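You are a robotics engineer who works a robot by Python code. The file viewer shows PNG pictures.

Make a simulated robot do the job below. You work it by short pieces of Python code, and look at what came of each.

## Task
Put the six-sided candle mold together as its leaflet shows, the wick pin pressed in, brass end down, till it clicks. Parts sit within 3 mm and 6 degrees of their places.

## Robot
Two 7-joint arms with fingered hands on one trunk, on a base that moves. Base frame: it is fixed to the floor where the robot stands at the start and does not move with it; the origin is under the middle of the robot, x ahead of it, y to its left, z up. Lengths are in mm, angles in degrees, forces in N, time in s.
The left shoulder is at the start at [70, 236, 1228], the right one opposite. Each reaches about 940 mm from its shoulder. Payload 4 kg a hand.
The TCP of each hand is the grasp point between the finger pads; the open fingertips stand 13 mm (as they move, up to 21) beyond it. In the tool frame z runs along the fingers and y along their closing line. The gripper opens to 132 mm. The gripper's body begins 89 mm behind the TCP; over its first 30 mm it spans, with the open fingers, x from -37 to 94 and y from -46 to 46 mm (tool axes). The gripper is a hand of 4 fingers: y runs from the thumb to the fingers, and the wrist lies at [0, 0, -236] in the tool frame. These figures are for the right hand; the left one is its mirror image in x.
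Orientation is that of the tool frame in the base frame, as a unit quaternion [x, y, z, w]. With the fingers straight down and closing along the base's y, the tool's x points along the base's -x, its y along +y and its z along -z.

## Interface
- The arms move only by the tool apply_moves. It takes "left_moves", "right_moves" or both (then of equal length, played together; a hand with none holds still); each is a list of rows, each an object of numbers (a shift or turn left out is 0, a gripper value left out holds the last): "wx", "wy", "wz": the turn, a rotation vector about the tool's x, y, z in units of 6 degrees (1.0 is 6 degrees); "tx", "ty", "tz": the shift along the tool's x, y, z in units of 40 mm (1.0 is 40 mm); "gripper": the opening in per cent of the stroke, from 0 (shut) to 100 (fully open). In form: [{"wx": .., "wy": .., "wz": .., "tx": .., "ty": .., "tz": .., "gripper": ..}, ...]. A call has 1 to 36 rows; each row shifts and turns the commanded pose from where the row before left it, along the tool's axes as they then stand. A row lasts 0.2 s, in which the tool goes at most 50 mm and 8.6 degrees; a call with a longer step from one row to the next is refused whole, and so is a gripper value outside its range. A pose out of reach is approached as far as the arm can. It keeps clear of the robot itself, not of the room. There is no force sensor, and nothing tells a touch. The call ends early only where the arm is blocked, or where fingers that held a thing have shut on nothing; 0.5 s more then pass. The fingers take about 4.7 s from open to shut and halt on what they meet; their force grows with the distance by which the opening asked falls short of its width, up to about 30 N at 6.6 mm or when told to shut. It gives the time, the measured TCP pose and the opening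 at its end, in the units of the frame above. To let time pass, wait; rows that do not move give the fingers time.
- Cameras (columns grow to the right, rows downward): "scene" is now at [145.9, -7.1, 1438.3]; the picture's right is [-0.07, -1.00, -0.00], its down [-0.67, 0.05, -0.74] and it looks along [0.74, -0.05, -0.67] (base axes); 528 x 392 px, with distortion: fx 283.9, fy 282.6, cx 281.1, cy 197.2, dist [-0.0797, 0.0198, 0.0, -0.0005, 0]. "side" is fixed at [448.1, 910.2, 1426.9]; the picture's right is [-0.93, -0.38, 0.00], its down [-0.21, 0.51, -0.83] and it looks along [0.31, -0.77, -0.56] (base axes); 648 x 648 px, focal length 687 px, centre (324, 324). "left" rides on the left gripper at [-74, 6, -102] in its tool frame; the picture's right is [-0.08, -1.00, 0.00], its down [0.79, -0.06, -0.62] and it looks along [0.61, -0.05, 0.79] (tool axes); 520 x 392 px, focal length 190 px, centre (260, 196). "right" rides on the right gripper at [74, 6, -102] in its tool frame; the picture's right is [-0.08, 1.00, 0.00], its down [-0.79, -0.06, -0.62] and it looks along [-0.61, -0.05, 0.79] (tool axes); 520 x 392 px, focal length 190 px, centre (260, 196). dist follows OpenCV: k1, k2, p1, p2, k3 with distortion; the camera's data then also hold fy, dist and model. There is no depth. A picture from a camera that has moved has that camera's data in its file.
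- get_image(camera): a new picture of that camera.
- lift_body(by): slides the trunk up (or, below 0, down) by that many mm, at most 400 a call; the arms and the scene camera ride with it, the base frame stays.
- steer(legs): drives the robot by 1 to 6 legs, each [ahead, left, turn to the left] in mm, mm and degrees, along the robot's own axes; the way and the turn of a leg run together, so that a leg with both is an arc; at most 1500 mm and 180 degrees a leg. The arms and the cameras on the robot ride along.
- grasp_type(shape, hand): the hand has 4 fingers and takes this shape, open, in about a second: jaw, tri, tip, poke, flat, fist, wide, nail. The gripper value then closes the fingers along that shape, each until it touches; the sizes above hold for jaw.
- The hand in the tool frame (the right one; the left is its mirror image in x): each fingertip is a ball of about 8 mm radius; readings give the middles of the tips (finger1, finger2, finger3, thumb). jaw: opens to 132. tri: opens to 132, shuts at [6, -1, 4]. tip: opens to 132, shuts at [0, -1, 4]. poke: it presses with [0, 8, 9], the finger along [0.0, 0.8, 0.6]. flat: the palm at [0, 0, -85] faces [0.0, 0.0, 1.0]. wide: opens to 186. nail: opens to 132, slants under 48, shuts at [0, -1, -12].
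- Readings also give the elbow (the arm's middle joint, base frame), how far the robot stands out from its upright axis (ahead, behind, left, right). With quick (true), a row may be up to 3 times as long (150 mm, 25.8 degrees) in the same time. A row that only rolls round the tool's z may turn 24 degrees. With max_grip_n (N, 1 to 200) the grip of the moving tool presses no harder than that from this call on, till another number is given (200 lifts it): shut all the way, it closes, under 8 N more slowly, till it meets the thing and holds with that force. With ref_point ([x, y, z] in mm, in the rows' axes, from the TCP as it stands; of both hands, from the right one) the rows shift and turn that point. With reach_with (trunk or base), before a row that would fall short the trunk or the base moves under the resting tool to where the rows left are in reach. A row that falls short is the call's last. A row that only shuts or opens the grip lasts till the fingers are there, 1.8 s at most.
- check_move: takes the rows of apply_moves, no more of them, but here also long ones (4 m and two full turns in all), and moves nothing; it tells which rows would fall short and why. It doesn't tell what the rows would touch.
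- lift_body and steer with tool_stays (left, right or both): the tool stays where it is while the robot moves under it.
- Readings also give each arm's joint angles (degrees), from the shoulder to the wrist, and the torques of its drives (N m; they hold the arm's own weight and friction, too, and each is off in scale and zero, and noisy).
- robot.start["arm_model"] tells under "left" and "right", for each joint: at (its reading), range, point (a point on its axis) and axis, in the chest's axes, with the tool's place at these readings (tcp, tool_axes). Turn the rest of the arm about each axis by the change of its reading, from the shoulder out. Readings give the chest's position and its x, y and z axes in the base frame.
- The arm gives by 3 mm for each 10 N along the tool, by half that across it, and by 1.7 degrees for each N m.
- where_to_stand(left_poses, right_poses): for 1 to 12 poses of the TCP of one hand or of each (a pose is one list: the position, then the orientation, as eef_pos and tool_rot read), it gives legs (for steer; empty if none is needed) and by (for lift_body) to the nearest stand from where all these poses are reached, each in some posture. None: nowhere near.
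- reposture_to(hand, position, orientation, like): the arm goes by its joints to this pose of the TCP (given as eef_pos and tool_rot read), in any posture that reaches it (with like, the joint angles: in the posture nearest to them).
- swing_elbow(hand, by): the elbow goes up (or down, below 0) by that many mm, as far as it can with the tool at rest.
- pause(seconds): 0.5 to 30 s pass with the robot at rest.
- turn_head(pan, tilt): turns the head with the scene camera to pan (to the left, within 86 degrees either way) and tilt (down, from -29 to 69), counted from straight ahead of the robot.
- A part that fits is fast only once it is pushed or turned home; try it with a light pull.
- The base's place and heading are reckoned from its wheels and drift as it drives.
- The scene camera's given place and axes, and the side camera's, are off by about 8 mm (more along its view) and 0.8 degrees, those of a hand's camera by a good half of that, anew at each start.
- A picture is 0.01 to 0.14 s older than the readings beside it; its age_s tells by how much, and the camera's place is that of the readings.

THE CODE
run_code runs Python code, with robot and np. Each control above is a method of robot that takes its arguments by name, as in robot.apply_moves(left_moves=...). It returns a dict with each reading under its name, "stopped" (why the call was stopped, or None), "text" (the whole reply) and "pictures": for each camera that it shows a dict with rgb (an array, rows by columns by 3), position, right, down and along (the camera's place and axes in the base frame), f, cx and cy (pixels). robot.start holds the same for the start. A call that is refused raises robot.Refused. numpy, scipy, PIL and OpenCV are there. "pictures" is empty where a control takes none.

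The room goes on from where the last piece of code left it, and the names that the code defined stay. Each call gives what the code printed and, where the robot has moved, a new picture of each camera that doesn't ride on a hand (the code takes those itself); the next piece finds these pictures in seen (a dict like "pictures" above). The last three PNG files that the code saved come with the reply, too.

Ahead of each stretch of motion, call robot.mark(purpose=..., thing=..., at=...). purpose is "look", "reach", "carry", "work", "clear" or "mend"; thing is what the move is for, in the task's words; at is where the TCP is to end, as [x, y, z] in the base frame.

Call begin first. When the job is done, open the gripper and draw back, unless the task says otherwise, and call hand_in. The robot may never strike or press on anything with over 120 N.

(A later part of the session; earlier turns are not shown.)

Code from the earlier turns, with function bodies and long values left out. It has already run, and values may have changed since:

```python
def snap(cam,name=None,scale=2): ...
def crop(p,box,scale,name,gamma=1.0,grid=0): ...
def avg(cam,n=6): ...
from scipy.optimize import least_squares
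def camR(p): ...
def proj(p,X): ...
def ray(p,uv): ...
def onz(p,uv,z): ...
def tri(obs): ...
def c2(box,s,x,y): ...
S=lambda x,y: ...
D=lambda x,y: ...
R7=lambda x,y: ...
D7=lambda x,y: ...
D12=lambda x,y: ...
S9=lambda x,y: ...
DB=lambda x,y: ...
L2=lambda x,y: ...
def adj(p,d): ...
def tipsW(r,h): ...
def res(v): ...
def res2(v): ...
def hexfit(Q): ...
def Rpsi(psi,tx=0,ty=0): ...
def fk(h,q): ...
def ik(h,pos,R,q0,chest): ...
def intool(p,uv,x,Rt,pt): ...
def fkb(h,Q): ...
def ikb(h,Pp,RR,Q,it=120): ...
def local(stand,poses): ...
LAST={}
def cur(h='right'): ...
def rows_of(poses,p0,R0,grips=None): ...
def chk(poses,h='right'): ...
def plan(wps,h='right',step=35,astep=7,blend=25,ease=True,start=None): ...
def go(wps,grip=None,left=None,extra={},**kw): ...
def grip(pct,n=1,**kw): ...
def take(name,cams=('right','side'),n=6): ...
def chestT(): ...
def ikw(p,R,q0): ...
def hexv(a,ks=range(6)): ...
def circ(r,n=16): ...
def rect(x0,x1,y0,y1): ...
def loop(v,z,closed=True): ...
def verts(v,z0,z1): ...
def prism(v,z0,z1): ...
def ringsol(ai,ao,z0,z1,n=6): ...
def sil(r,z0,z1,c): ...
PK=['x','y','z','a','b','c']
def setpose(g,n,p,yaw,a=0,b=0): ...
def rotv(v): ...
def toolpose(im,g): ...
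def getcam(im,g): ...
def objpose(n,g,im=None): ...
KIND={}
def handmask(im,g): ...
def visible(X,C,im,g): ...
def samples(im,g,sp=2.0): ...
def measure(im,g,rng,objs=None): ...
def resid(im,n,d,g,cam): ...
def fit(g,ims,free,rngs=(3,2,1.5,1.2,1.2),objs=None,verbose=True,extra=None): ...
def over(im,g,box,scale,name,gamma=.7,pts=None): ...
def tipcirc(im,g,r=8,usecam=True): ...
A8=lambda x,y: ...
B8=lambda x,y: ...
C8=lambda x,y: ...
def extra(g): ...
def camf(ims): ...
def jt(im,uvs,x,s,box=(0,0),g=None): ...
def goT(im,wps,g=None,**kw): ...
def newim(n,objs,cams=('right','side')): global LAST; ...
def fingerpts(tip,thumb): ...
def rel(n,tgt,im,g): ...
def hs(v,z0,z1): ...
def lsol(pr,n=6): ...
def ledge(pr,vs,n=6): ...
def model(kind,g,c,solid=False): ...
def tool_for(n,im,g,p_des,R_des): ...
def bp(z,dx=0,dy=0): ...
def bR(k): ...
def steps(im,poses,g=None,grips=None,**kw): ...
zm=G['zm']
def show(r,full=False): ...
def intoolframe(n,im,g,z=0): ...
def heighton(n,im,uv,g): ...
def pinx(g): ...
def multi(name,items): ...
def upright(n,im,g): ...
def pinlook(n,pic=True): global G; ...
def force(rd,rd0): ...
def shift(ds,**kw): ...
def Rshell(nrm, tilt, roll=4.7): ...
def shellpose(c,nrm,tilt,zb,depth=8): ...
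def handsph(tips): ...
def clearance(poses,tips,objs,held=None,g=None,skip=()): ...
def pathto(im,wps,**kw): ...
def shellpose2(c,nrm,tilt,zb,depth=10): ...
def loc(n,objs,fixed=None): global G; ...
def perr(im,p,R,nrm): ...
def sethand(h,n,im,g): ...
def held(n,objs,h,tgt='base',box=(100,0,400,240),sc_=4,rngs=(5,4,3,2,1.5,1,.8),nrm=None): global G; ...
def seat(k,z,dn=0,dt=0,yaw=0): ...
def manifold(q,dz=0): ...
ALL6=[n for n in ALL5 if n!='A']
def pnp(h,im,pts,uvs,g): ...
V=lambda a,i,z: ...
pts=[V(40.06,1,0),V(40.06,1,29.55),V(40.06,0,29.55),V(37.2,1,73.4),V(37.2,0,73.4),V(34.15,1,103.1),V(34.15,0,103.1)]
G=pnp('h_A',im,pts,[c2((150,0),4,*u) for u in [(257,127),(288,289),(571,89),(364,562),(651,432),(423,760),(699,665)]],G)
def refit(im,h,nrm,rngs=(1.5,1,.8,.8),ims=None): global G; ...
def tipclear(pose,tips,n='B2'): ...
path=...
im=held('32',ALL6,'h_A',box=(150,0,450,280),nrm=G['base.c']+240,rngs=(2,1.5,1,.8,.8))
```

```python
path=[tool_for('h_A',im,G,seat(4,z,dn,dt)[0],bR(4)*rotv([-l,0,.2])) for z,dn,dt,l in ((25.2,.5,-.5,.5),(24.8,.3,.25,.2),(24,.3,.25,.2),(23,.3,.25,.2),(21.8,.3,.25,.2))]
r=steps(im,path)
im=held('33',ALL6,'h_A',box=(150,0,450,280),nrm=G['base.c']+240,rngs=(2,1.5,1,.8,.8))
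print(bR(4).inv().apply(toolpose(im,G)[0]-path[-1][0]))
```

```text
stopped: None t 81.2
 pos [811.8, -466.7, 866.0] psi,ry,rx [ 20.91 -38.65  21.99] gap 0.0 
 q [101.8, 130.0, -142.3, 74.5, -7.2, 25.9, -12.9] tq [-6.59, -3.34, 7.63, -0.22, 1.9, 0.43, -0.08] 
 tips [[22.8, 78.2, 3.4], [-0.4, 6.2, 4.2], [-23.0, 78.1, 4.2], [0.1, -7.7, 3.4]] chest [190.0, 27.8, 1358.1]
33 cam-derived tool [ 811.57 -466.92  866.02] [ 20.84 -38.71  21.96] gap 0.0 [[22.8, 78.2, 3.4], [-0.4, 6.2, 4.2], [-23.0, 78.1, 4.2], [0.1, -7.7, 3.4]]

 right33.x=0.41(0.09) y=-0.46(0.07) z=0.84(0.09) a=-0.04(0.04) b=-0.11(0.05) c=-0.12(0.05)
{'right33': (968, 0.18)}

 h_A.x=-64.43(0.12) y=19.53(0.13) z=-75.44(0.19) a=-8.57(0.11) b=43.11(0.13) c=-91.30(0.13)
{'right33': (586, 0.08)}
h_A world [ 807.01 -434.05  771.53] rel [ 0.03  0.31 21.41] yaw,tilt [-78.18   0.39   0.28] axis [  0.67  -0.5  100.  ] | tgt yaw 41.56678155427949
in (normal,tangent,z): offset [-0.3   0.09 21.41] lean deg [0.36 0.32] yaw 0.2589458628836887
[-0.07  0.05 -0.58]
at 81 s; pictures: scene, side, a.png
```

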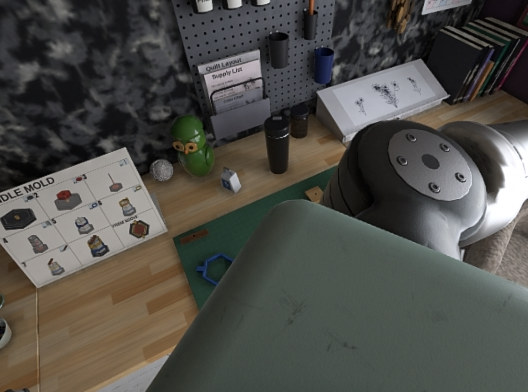

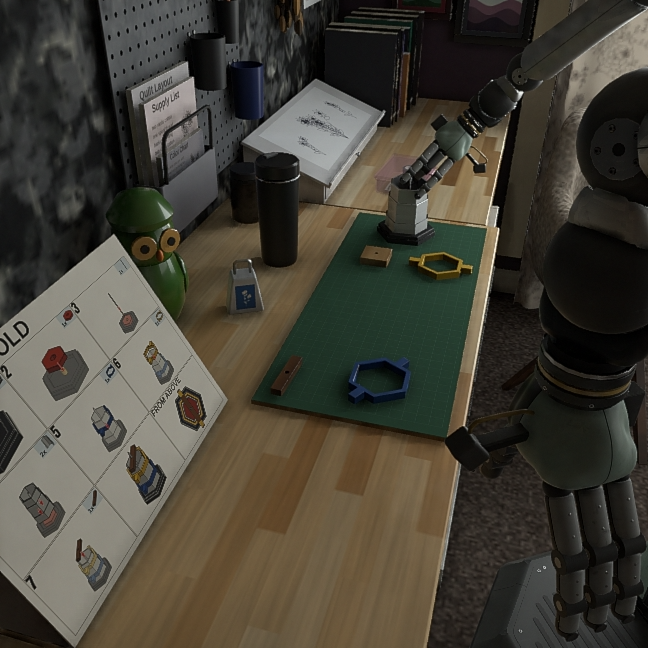

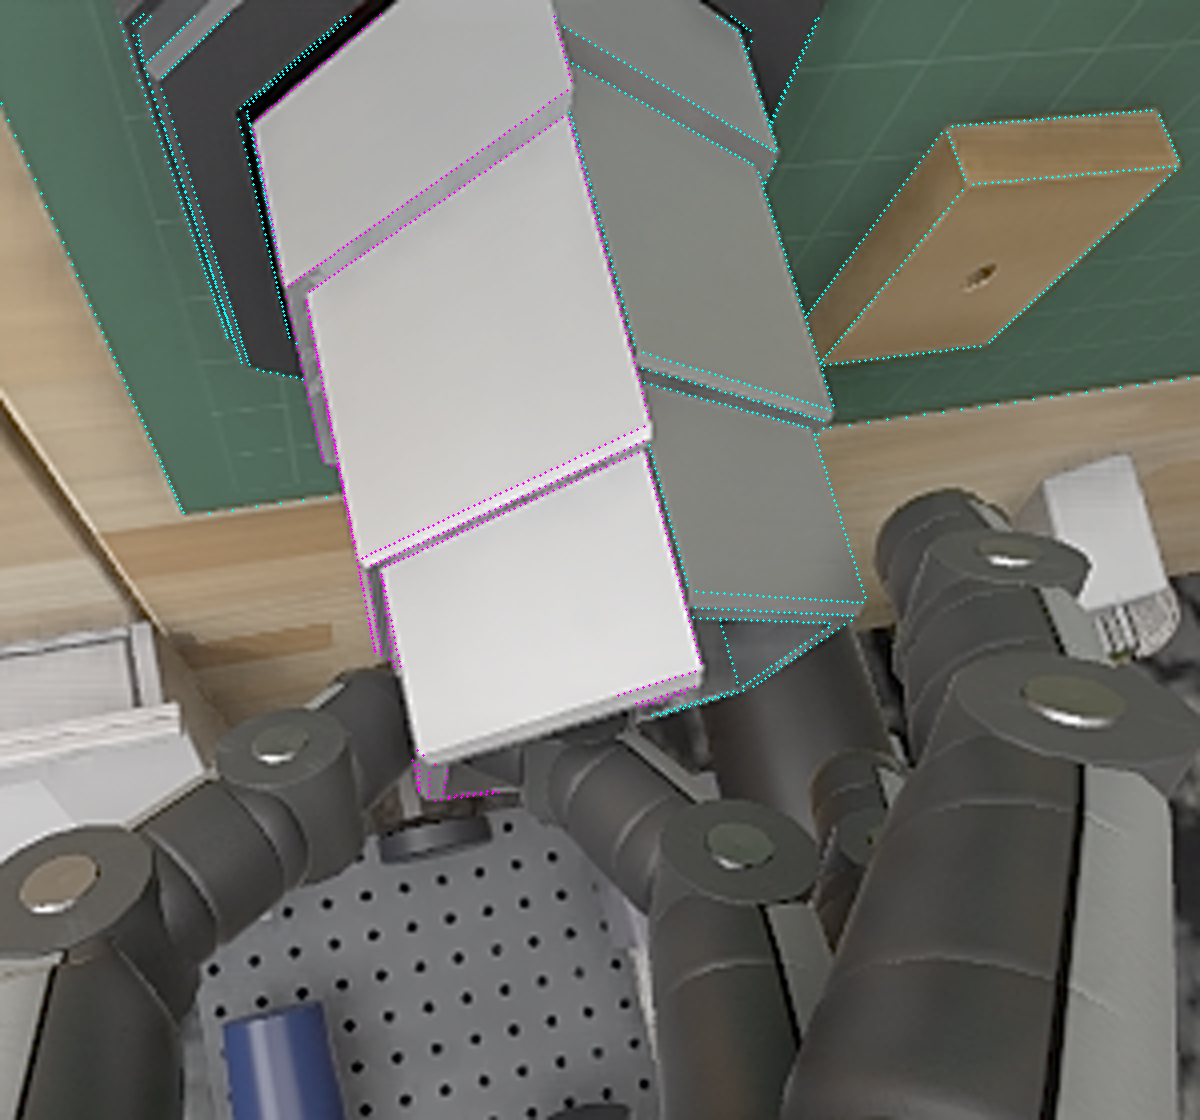

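```python
Rn=objpose('h_A',G,im)[1]
path=[tool_for('h_A',im,G,seat(4,z,-.15,0)[0],Rn) for z in (20,18.6,17.2,15.6,14,12.8,11.8)]
r=steps(im,path)
im=held('34',ALL6,'h_A',box=(150,0,450,280),nrm=G['base.c']+240,rngs=(2,1.5,1,.8,.8))
print(bR(4).inv().apply(toolpose(im,G)[0]-path[-1][0]))
KIND['A2']='shell'; setpose(G,'A2',(G['base.x'],G['base.y'],G['B_f']),G['base.c']+240); ALL7=ALL6+['A2']
t,R=toolpose(im,G); OP=[[23,102,-11],[0,15.1,4.9],[-23,102,-11],[0,-17.3,3.3]]
for d in [(0,0,0),(1,-1,0),(2,-1,0),(2,-2,0),(2,-3,4),(2,-5,10),(2,-8,18),(2,-12,30)]: print(d,end=' '); clearance([(t+bR(4).apply(d),R)],OP,ALL7)
```

```text
stopped: None t 83.2
 pos [811.8, -466.2, 857.4] psi,ry,rx [ 20.77 -38.94  21.75] gap 0.0 
 q [105.0, 131.0, -142.2, 73.2, -10.4, 25.7, -15.9] tq [-6.59, -4.94, 7.42, 0.18, 1.6, 0.67, -0.03] 
 tips [[22.8, 78.2, 3.4], [-0.4, 6.2, 4.2], [-23.0, 78.1, 4.2], [0.1, -7.7, 3.4]] chest [188.7, 27.9, 1356.7]
34 cam-derived tool [ 811.67 -466.11  857.33] [ 20.75 -38.91  21.8 ] gap 0.0 [[22.8, 78.2, 3.4], [-0.4, 6.2, 4.2], [-23.0, 78.1, 4.2], [0.1, -7.7, 3.4]]

 right34.x=0.18(0.09) y=-0.49(0.06) z=0.67(0.09) a=-0.01(0.03) b=-0.03(0.06) c=-0.12(0.05)
{'right34': (1059, 0.18)}

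 h_A.x=-64.30(0.17) y=18.86(0.15) z=-75.79(0.23) a=-8.99(0.13) b=42.98(0.20) c=-91.17(0.17)
{'right34': (482, 0.08)}
h_A world [ 807.57 -433.9   762.35] rel [ 0.59  0.46 12.23] yaw,tilt [-78.34   0.11  -0.13] axis [  0.19   0.23 100.  ] | tgt yaw 41.56678155427949
in (normal,tangent,z): offset [-0.34  0.67 12.23] lean deg [-0.1   0.13] yaw 0.09150116819651206
[-0.95  0.12  0.74]
(0, 0, 0) 1 rows; {'pin2': (0.1, 'f2.0', 0), 'B2': (5.1, 'f2.1', 0), 'A2': (4.7, 'f2.1', 0)}
(1, -1, 0) 1 rows; {'pin2': (1.5, 'f2.0', 0), 'B2': (4.7, 'f2.1', 0), 'A2': (3.3, 'f2.1', 0)}
(2, -1, 0) 1 rows; {'pin2': (2.2, 'f2.0', 0), 'B2': (5.2, 'f2.1', 0), 'A2': (3.1, 'f2.0', 0)}
(2, -2, 0) 1 rows; {'pin2': (2.9, 'f2.0', 0), 'B2': (4.3, 'f2.1', 0), 'A2': (3.1, 'f2.0', 0)}
(2, -3, 4) 1 rows; {'pin2': (3.6, 'f2.0', 0), 'B2': (7.2, 'f2.1', 0), 'A2': (3.1, 'f2.0', 0)}
(2, -5, 10) 1 rows; {'pin2': (5.2, 'f2.0', 0), 'B2': (9.3, 'f2.1', 0), 'A2': (3.1, 'f2.0', 0)}
(2, -8, 18) 1 rows; {'pin2': (7.3, 'f2.0', 0), 'B2': (11.7, 'f2.0', 0), 'A2': (3.1, 'f2.0', 0)}
(2, -12, 30) 1 rows; {'pin2': (10.3, 'f2.0', 0), 'B2': (16.6, 'f2.0', 0), 'A2': (7.4, 'f4.0', 0)}
at 83 s; pictures: scene, side, a.png
```

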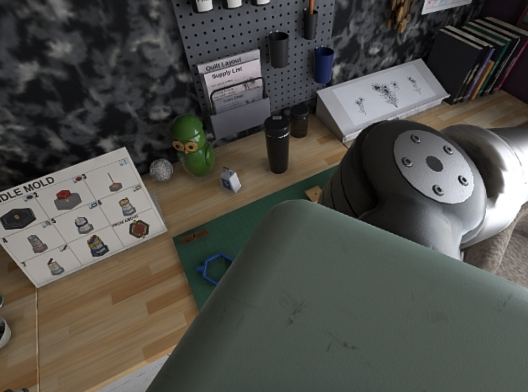

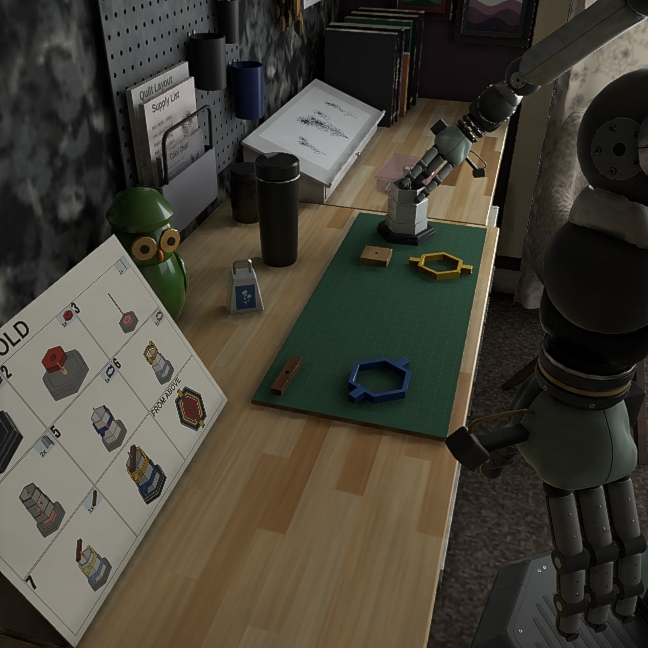

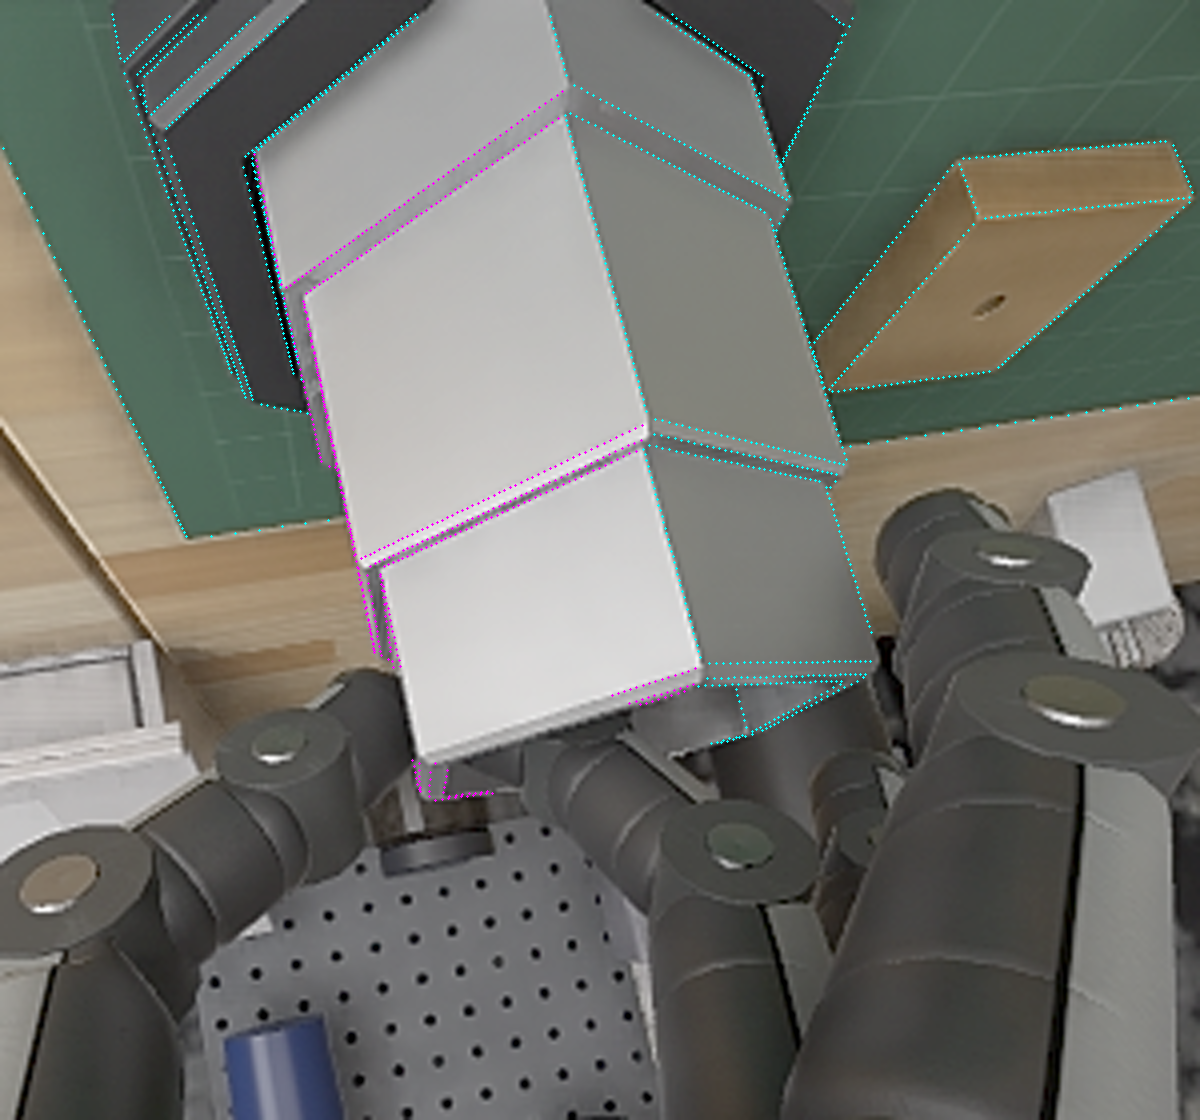

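```python
robot.mark(purpose='clear',thing='second shell half',at=list(map(float,t+bR(4).apply([0,-70,60]))))
r=shift(bR(4).apply([(.1,-.1,0),(.4,-.4,0),(.6,-.8,.4)]),grips=[10,10,10])
im=loc('35',ALL7,ALL6)
G=fit(G,[im],[im+':xyzabc','base:xyc','A2:xyzabc','B2:xyzabc'],rngs=(2,1.5,1,.8)); rel('B2','base',im,G); rel('A2','base',im,G)
over(im,G,(150,0,450,280),4,'a',.6)
t,R=toolpose(im,G); L_=bR(4)
out=[(t+L_.apply(d),R) for d in [(0,-1.2,3),(0,-3,9),(0,-6,18),(0,-11,31)]]
rest=plan([(t+L_.apply([0,-35,66]),R),(np.array([700,-330,925]),Rpsi(20)*rotv([0,-25,0]))],start=out[-1],step=40,blend=20)
clearance([(t,R)]+out,LAST['right_fingertips'],ALL7); clearance(out[-1:]+rest,LAST['right_fingertips'],ALL7)
JAW=lambda w:[[23,w/2+8,5],[0,w/2+8,5],[-23,w/2+8,5],[0,-w/2-9.5,3.3]]
clearance(rest[-1:],JAW(132),ALL7)
pb=np.array([G['blue.x'],G['blue.y'],zm+14.7]); Rb=Rpsi(G['blue.c']-30)
print(robot.check_move(right_moves=rows_of(out+rest+[(pb+[0,0,40],Rb),(pb,Rb),(pb+[0,0,60],Rb),(bp(185),Rpsi(71.6)),(bp(66),Rpsi(71.6))],t,R))['text'])
```

```text
stopped: None t 85.1
 pos [810.0, -468.1, 858.0] psi,ry,rx [ 20.77 -38.94  21.75] gap 13.3 
 q [105.0, 131.0, -142.3, 72.8, -10.4, 26.1, -15.9] tq [-6.58, -4.8, 6.65, -0.48, 1.29, 0.47, -0.1] 
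 tips [[22.9, 100.6, -9.2], [0.1, 15.4, 5.8], [-22.8, 101.4, -11.8], [0.3, -16.3, 2.7]] chest [188.6, 28.3, 1356.7]
35 cam-derived tool [ 810.35 -467.93  858.14] [ 20.79 -38.85  21.81] gap 13.3 [[22.9, 100.6, -9.2], [0.1, 15.4, 5.8], [-22.8, 101.4, -11.8], [0.3, -16.3, 2.7]]

 right35.x=1.08(0.08) y=-0.18(0.06) z=0.38(0.09) a=0.01(0.03) b=-0.09(0.06) c=-0.20(0.05)
{'right35': (1082, 0.19)}

 right35.x=0.88(0.28) y=-0.03(0.18) z=0.08(0.15) a=0.08(0.05) b=-0.11(0.09) c=-0.17(0.08)
 base.x=806.57(0.26) y=-434.10(0.14) c=41.55(0.17)
 A2.x=807.38(0.34) y=-433.79(0.18) z=12.17(0.24) a=0.02(0.13) b=-0.29(0.20) c=281.82(0.20)
 B2.x=806.94(0.32) y=-433.80(0.34) z=12.14(0.22) a=0.14(0.17) b=-0.27(0.18) c=102.04(0.17)
{'right35': (1591, 0.17)}
B2 world [ 806.94 -433.8   762.26] rel [ 0.37  0.3  12.14] yaw,tilt [102.04  -0.27   0.14] axis [ -0.46  -0.25 100.  ] | tgt yaw 41.54654654085555
A2 world [ 807.38 -433.79  762.29] rel [ 0.8   0.32 12.17] yaw,tilt [-78.18  -0.29   0.02] axis [ -0.5   -0.04 100.  ] | tgt yaw 41.54654654085555
5 rows; {'pin2': (1.3, 'f2.0', 0), 'B2': (5.0, 'f2.1', 0.25), 'A2': (3.5, 'f2.1', 0)}
8 rows; {'pin2': (9.2, 'f2.0', 0), 'B2': (17.5, 'f2.0', 0), 'A2': (8.6, 'f4.0', 0)}
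1 rows; {}
every row is in reach
right fingertips at the last pose, as now bent (base frame): [[704.0, -425.0, 825.0], [792.0, -429.0, 809.0], [717.0, -381.0, 827.0], [823.0, -439.0, 812.0]]
at 85 s; pictures: scene, side, a.png
```

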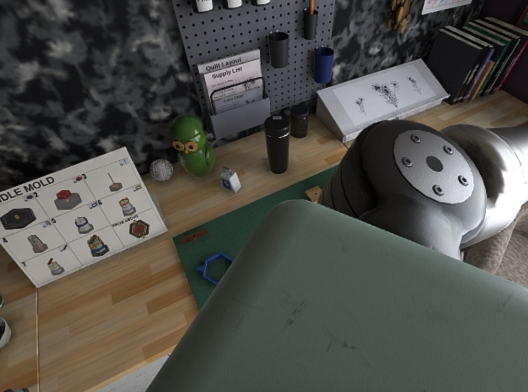

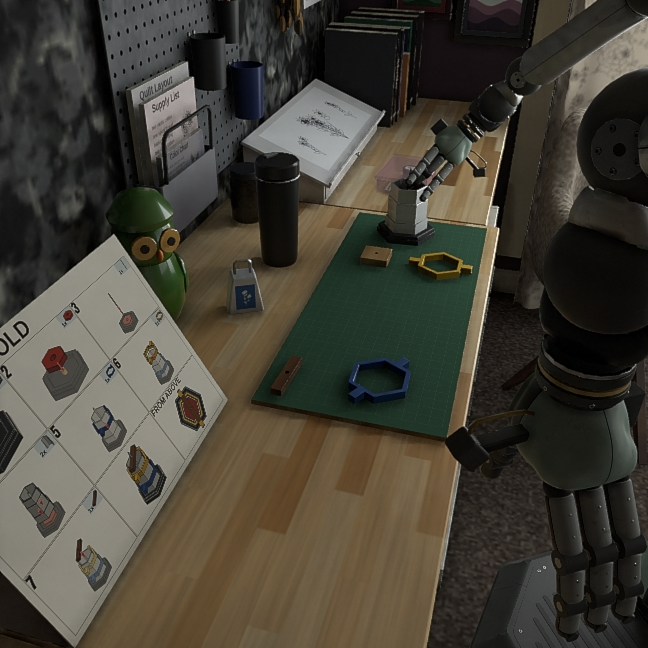

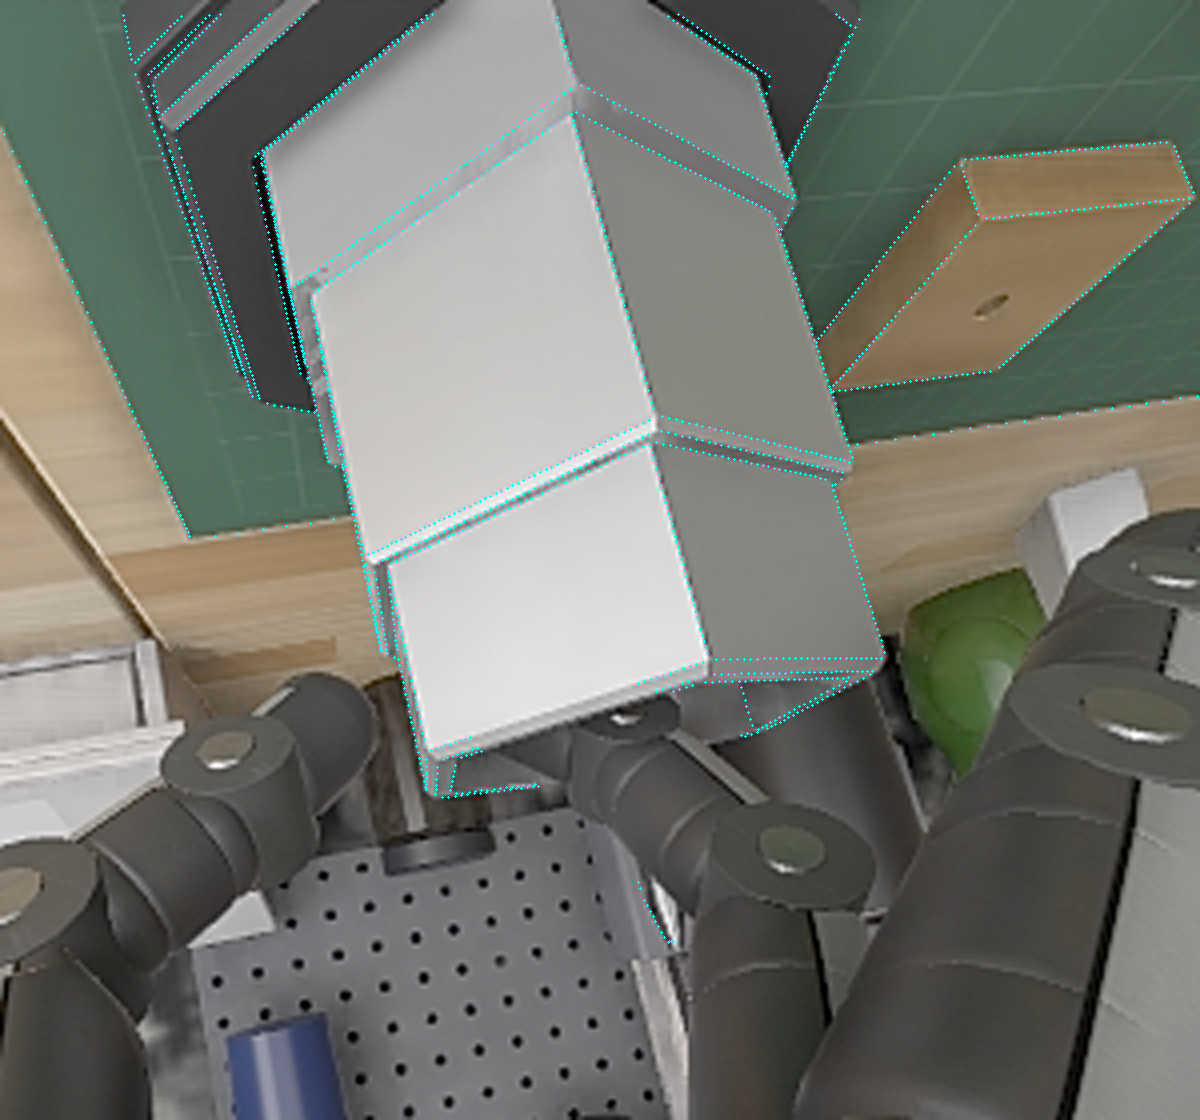

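```python
robot.mark(purpose='reach',thing='blue ring of the mold',at=list(map(float,pb)))
rest=plan([(t+L_.apply([0,-38,68]),R),(np.array([715,-340,925]),Rpsi(20)*rotv([0,-28,0])),(pb+[0,-15,75],Rb),(pb+[0,0,42],Rb)],start=out[-1],step=44,blend=25)
clearance(out[-1:]+rest,LAST['right_fingertips'],ALL7)
r=steps(im,out+rest,grips=[None]*9+[80]*(len(rest)-5))
r=robot.grasp_type(shape='jaw',hand='right'); show(r)
for n in('A2','B2'): G[n+'.a']=G[n+'.b']=0
im=loc('36',ALL7)
G=fit(G,[im],[im+':xyzabc','blue:xyc','bar:xyc'],rngs=(1.5,1,.8))
over(im,G,(0,0,520,392),2.4,'a',.6); over('side36',G,(360,150,460,255),8,'b',.6)
```

```text
18 rows; {'blue': (29.0, 'f2.0', 17), 'pin2': (9.2, 'f2.0', 0), 'B2': (17.5, 'f2.0', 0), 'A2': (8.6, 'f4.0', 0)}
stopped: None t 90.3
 pos [678.0, 95.2, 805.3] psi,ry,rx [39.15 -0.32  0.12] gap 103.6 
 q [72.4, 49.5, -112.7, 104.3, -56.8, -19.9, 52.5] tq [15.28, 2.16, 6.46, 1.37, 0.08, 0.15, -0.13] 
 tips [[22.9, 100.6, -9.2], [-0.2, 60.1, 5.7], [-22.8, 101.4, -11.8], [-0.4, -61.5, 4.2]] chest [189.9, 31.8, 1357.3]
stopped: None t 91.2
 pos [678.1, 95.0, 805.2] psi,ry,rx [39.15 -0.32  0.12] gap 131.8 
 q [72.4, 49.5, -112.7, 104.3, -56.8, -19.9, 52.5] tq [15.36, 1.74, 6.61, 1.27, -0.01, 0.07, -0.12] 
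 tips [[23.7, 73.9, 4.5], [-0.6, 73.9, 4.7], [-23.2, 74.5, 4.9], [-0.2, -75.1, 3.5]] chest [189.9, 31.8, 1357.3]
36 cam-derived tool [677.76  94.98 805.66] [39.16 -0.32  0.08] gap 131.8 [[23.7, 73.9, 4.5], [-0.6, 73.9, 4.7], [-23.2, 74.5, 4.9], [-0.2, -75.1, 3.5]]

 right36.x=0.04(0.09) y=-0.44(0.10) z=-0.33(0.15) a=-0.04(0.08) b=0.04(0.06) c=-0.01(0.06)
{'right36': (873, 0.16)}

 right36.x=0.14(0.25) y=-0.45(0.34) z=-0.27(0.16) a=-0.01(0.09) b=0.02(0.08) c=-0.05(0.09)
 blue.x=683.86(0.23) y=96.22(0.32) c=68.83(0.15)
 bar.x=824.01(0.45) y=143.11(0.52) c=93.04(0.76)
{'right36': (873, 0.14)}
at 91 s; pictures: scene, side, a.png, b.png
```

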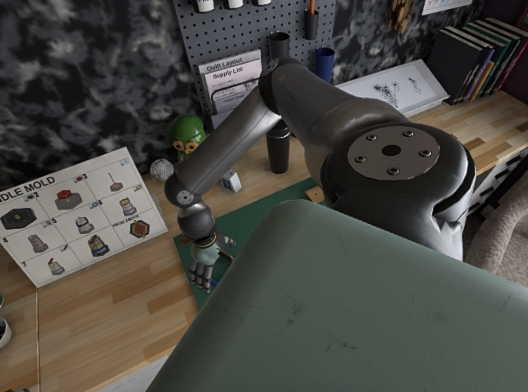

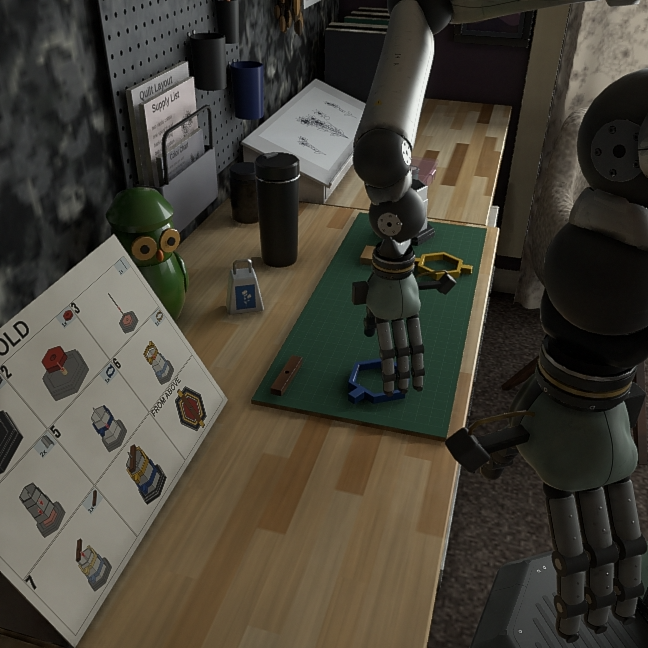

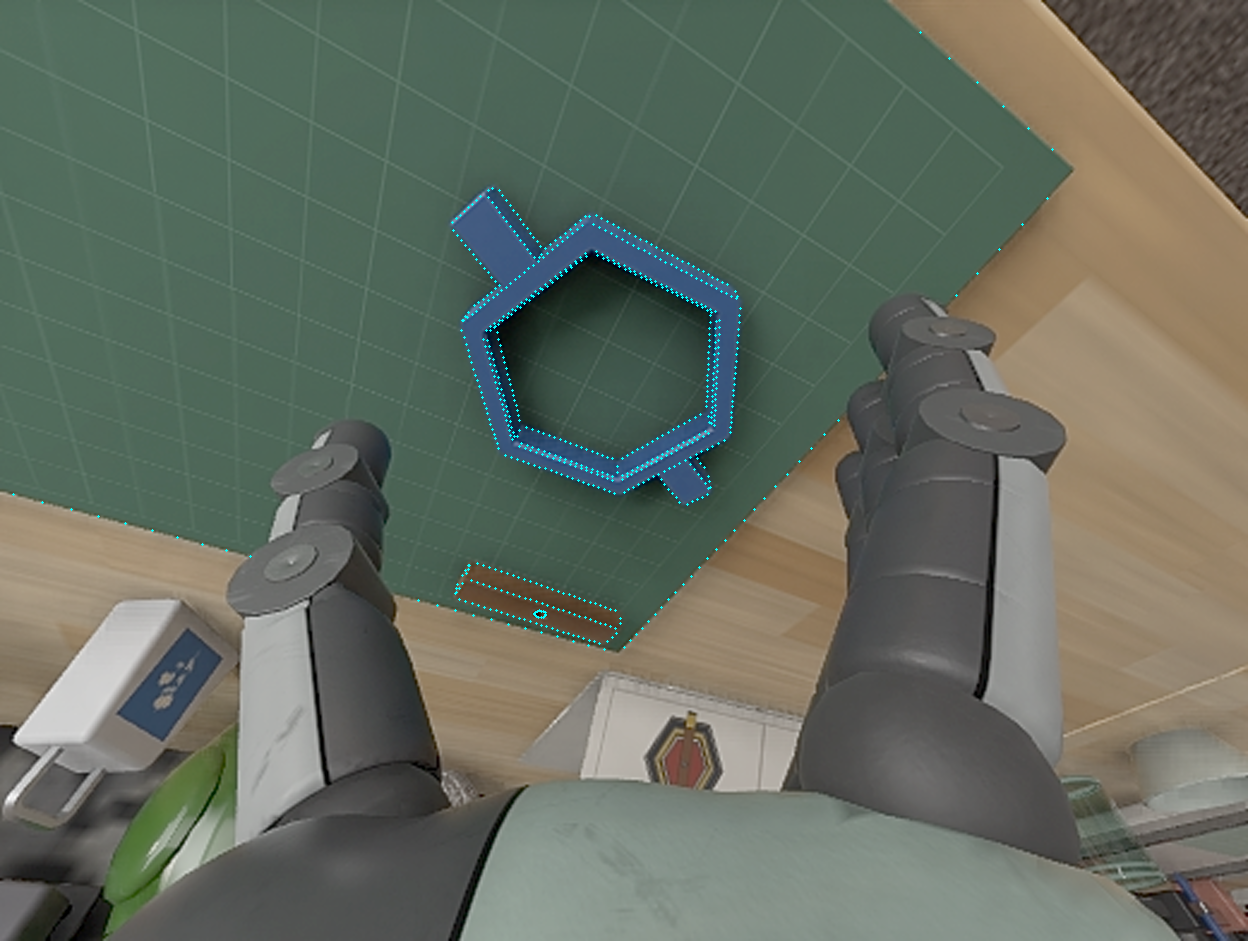

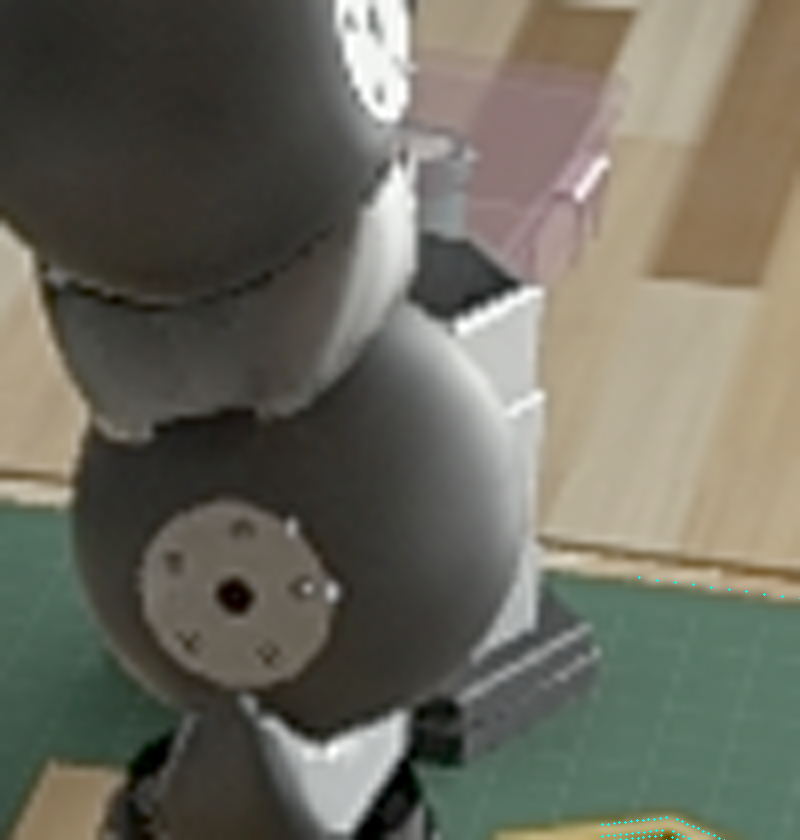

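```python
pb=np.array([G['blue.x'],G['blue.y'],zm+15.2]); Rb=Rpsi(G['blue.c']-30)
path=pathto(im,[(pb+[0,0,14],Rb),(pb,Rb)],step=10,blend=5)
r=steps(im,path,grips=[78]*len(path))
im=loc('37',ALL7); t,R=toolpose(im,G); e=R.inv().apply(pb-t); print('err',e)
assert np.abs(e).max()<2.5
r=shift([(pb-t)*.8,(0,0,0)],grips=[0,0],max_grip_n=12)
ALL8=[n for n in ALL7 if n!='blue']; sethand('h_b','blue',im,G)
im=held('38',ALL8,'h_b',tgt='blue',box=(110,40,410,280),rngs=(3,2,1.5,1,.8))
```

```text
stopped: None t 92.8
 pos [683.5, 97.0, 766.1] psi,ry,rx [39.15  0.07 -0.15] gap 103.3 
 q [68.2, 46.6, -113.2, 96.9, -52.3, -19.2, 48.1] tq [15.47, 2.1, 6.19, 0.95, 0.06, 0.0, -0.15] 
 tips [[23.1, 58.3, 6.3], [0.6, 59.4, 5.5], [-23.0, 58.8, 6.2], [0.3, -59.8, 4.4]] chest [190.0, 31.9, 1357.3]
37 cam-derived tool [683.65  96.57 766.  ] [39.17  0.08 -0.14] gap 103.3 [[23.1, 58.3, 6.3], [0.6, 59.4, 5.5], [-23.0, 58.8, 6.2], [0.3, -59.8, 4.4]]

 right37.x=1.01(0.05) y=-0.81(0.04) z=-0.02(0.09) a=-0.04(0.07) b=-0.06(0.05) c=-0.03(0.05)
{'right37': (1078, 0.09)}
err [0.33 0.86 0.66]
stopped: None t 94.7
 pos [683.9, 97.8, 767.3] psi,ry,rx [39.15 -0.04 -0.11] gap 82.7 
 q [68.2, 46.6, -113.1, 96.9, -52.3, -19.2, 48.2] tq [15.68, 2.38, 6.16, 1.2, -0.02, 0.11, -0.08] 
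 tips [[24.0, 48.8, 4.4], [0.2, 48.6, 5.1], [-22.6, 48.9, 5.5], [0.0, -53.7, 4.8]] chest [190.0, 31.9, 1357.3]
38 cam-derived tool [684.07  97.62 766.95] [39.12  0.01 -0.1 ] gap 82.7 [[24.0, 48.8, 4.4], [0.2, 48.6, 5.1], [-22.6, 48.9, 5.5], [0.0, -53.7, 4.8]]

 right38.x=0.49(0.26) y=-0.76(0.27) z=-0.84(0.19) a=-0.08(0.09) b=-0.03(0.09) c=-0.06(0.09)
{'right38': (221, 0.18)}

 h_b.x=-0.77(0.08) y=-1.65(0.05) z=-15.87(0.13) a=0.11(0.18) b=-0.05(0.17) c=29.77(0.09)
{'right38': (811, 0.08)}
h_b world [685.    95.05 750.25] rel [ 1.14 -1.17  0.13] yaw,tilt [68.83  0.01 -0.06] axis [  0.02   0.1  100.  ] | tgt yaw 68.82621105519688
at 95 s; pictures: scene, side, a.png
```

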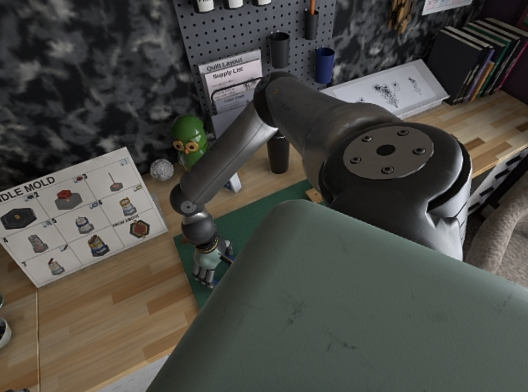

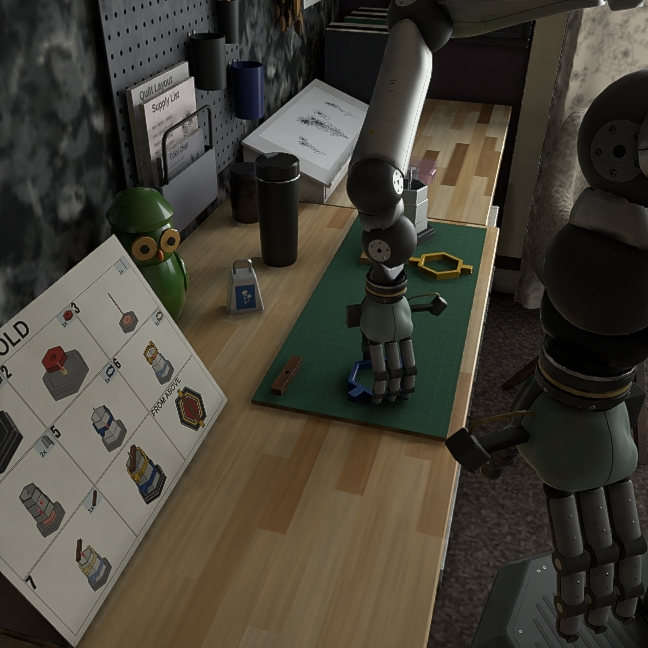

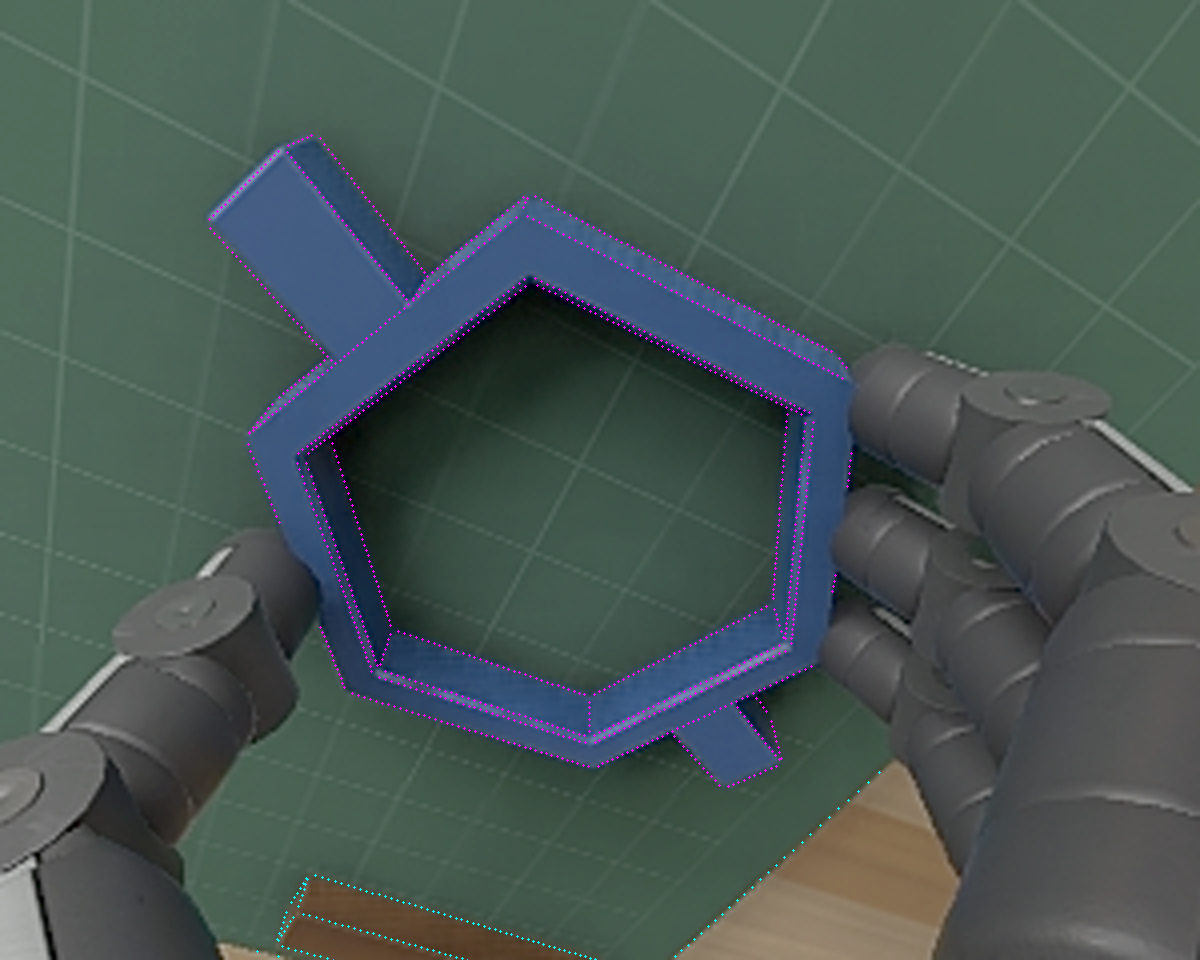

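```python
def shc(z):
    return np.array([(G['A2.x']+G['B2.x'])/2,(G['A2.y']+G['B2.y'])/2,G['zm']+z])
def shR(k=0): return rotv([0,0,(G['A2.c']-180+G['B2.c'])/2+180*k])
t,R=toolpose(im,G)
robot.mark(purpose='carry',thing='blue ring over the shell halves',at=list(map(float,tool_for('h_b',im,G,shc(51),shR())[0])))
p1,R1=tool_for('h_b',im,G,shc(131),shR())
path=pathto(im,[(t+[2,-8,45],R),(p1+[-28,120,50],R1),(p1+[0,0,46],R1),(p1,R1)],step=36,blend=25)
clearance(path,LAST['right_fingertips'],ALL8,'h_b')
r=steps(im,path)
def ringlook(n,objs,h,k=0,rngs=(2.5,2,1.5,1,.8),refit=False,box=(110,20,410,280)):
    global G
    im=loc(n,objs+[h])
    if refit: G=fit(G,[im],[im+':xyzabc','A2:xyc','B2:xyc'],objs=objs,rngs=(1.5,1,.8))
    G=fit(G,[im],[h+':xyzabc'],objs=[h],rngs=rngs); p,R=objpose(h,G,im)
    print('OFFSET',p-shc(0),'rot',np.degrees((R*shR(k).inv()).as_rotvec())); over(im,G,box,4,'a',.6); return im
im=ringlook('39',ALL8,'h_b',refit=True)
```

```text
20 rows; {'mat': (17.4, 'held', 0), 'pin2': (28.1, 'held', 15.75), 'B2': (14.4, 'held', 19), 'A2': (14.4, 'held', 19)}
stopped: None t 99.9
 pos [804.6, -433.1, 894.8] psi,ry,rx [72.02  0.03 -0.16] gap 82.5 
 q [81.3, 106.4, -116.1, 75.8, -56.9, 10.2, -59.6] tq [0.88, 2.17, 6.53, -1.62, 0.03, 0.19, -0.01] 
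 tips [[24.0, 48.8, 4.4], [0.2, 48.6, 5.1], [-22.6, 48.9, 5.5], [0.0, -53.7, 4.8]] chest [189.9, 29.4, 1357.9]
39 cam-derived tool [ 805.09 -433.02  895.03] [71.96  0.1  -0.2 ] gap 82.5 [[24.0, 48.8, 4.4], [0.2, 48.6, 5.1], [-22.6, 48.9, 5.5], [0.0, -53.7, 4.8]]

 right39.x=0.27(0.09) y=0.47(0.10) z=0.32(0.16) a=0.15(0.05) b=0.03(0.05) c=-0.05(0.06)
{'right39': (1326, 0.18)}

 right39.x=0.13(0.16) y=0.51(0.15) z=0.15(0.23) a=0.15(0.06) b=0.02(0.06) c=-0.07(0.06)
 A2.x=807.08(0.15) y=-433.75(0.12) c=281.79(0.29)
 B2.x=806.81(0.15) y=-433.98(0.24) c=101.58(0.35)
{'right39': (1288, 0.18)}

 h_b.x=-0.75(0.09) y=-1.68(0.06) z=-15.94(0.15) a=0.29(0.18) b=-0.16(0.18) c=30.04(0.10)
{'right39': (818, 0.18)}
OFFSET [ -0.39   0.11 129.12] rot [0.19 0.34 0.25]
at 100 s; pictures: scene, side, a.png
```

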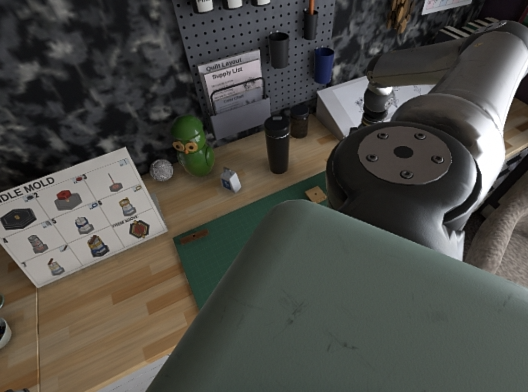

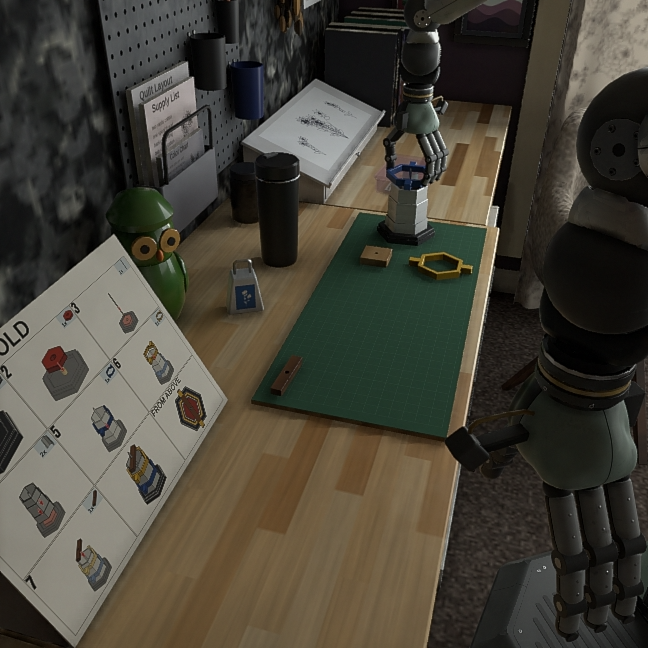

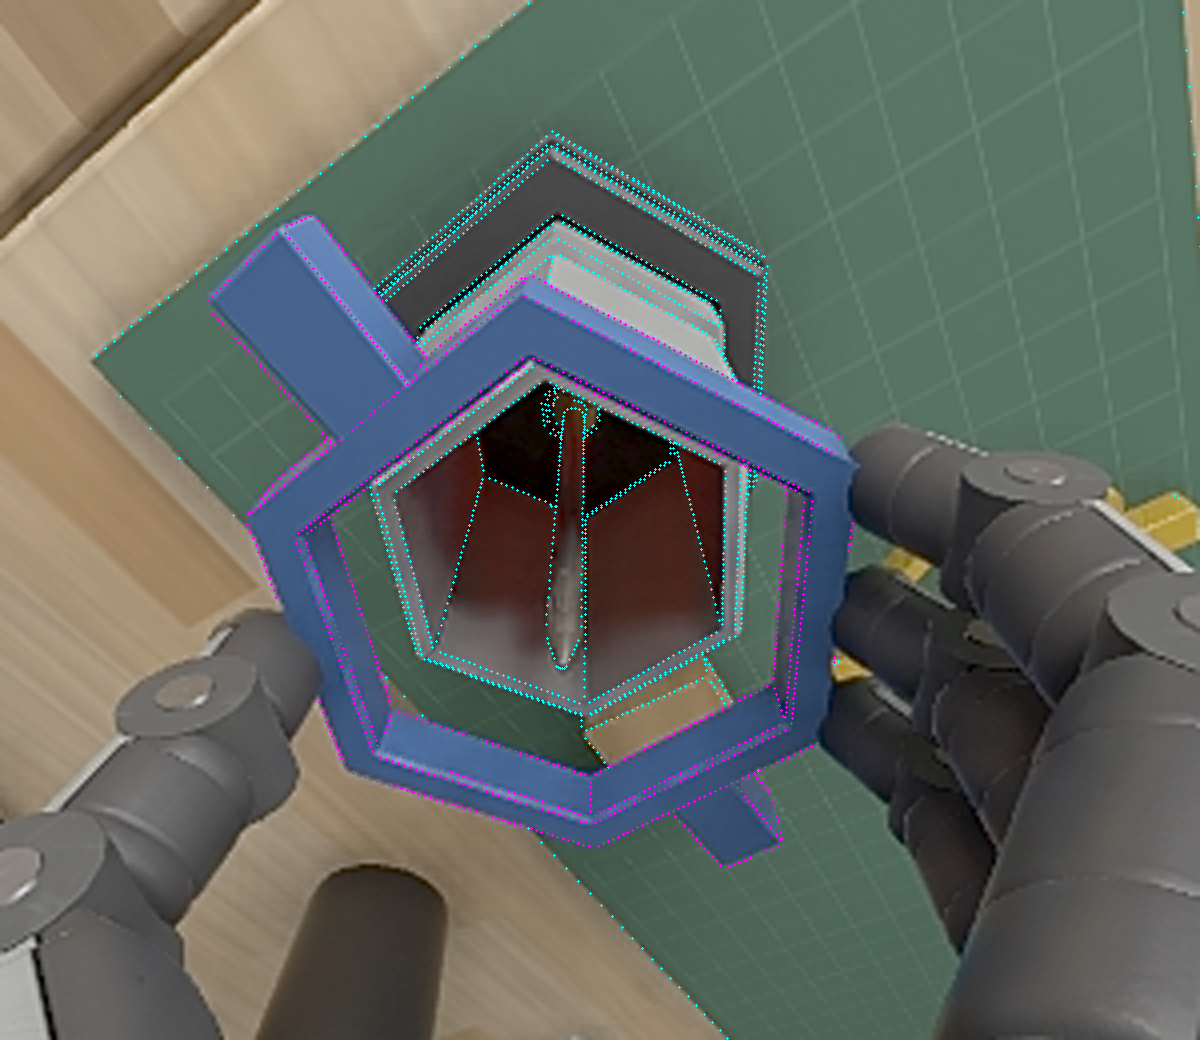

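```python
r=steps(im,pathto(im,[tool_for('h_b',im,G,shc(91),shR())],step=10))
im=ringlook('40',ALL8,'h_b',rngs=(1.5,1,.8))
print('pin top',14.9+heighton('pin2',im,proj(getcam(im,G),bp(150.1))[0],G)); multi('b',[(im,G,(225,205,275,265),12)])
```

```text
stopped: None t 101.4
 pos [807.5, -431.6, 856.3] psi,ry,rx [72.02 -0.2  -0.28] gap 82.5 
 q [81.9, 102.3, -125.4, 73.1, -48.1, 12.8, -56.2] tq [0.95, 2.43, 5.77, -1.97, -0.02, 0.06, -0.07] 
 tips [[24.0, 48.8, 4.4], [0.2, 48.6, 5.1], [-22.6, 48.9, 5.5], [0.0, -53.7, 4.8]] chest [189.8, 30.6, 1355.9]
40 cam-derived tool [ 807.59 -431.89  856.32] [72.   -0.15 -0.31] gap 82.5 [[24.0, 48.8, 4.4], [0.2, 48.6, 5.1], [-22.6, 48.9, 5.5], [0.0, -53.7, 4.8]]

 right40.x=-0.94(0.05) y=-0.30(0.05) z=-0.13(0.11) a=0.05(0.03) b=0.05(0.04) c=-0.14(0.05)
{'right40': (1515, 0.19)}

 h_b.x=-0.44(0.10) y=-1.89(0.09) z=-16.91(0.23) a=-0.17(0.28) b=-0.43(0.24) c=29.81(0.10)
{'right40': (507, 0.17)}
OFFSET [ 1.4   0.6  89.17] rot [ 0.1  -0.4  -0.02]
pin top 150.15000000000236
at 101 s; pictures: scene, side, a.png, b.png
```

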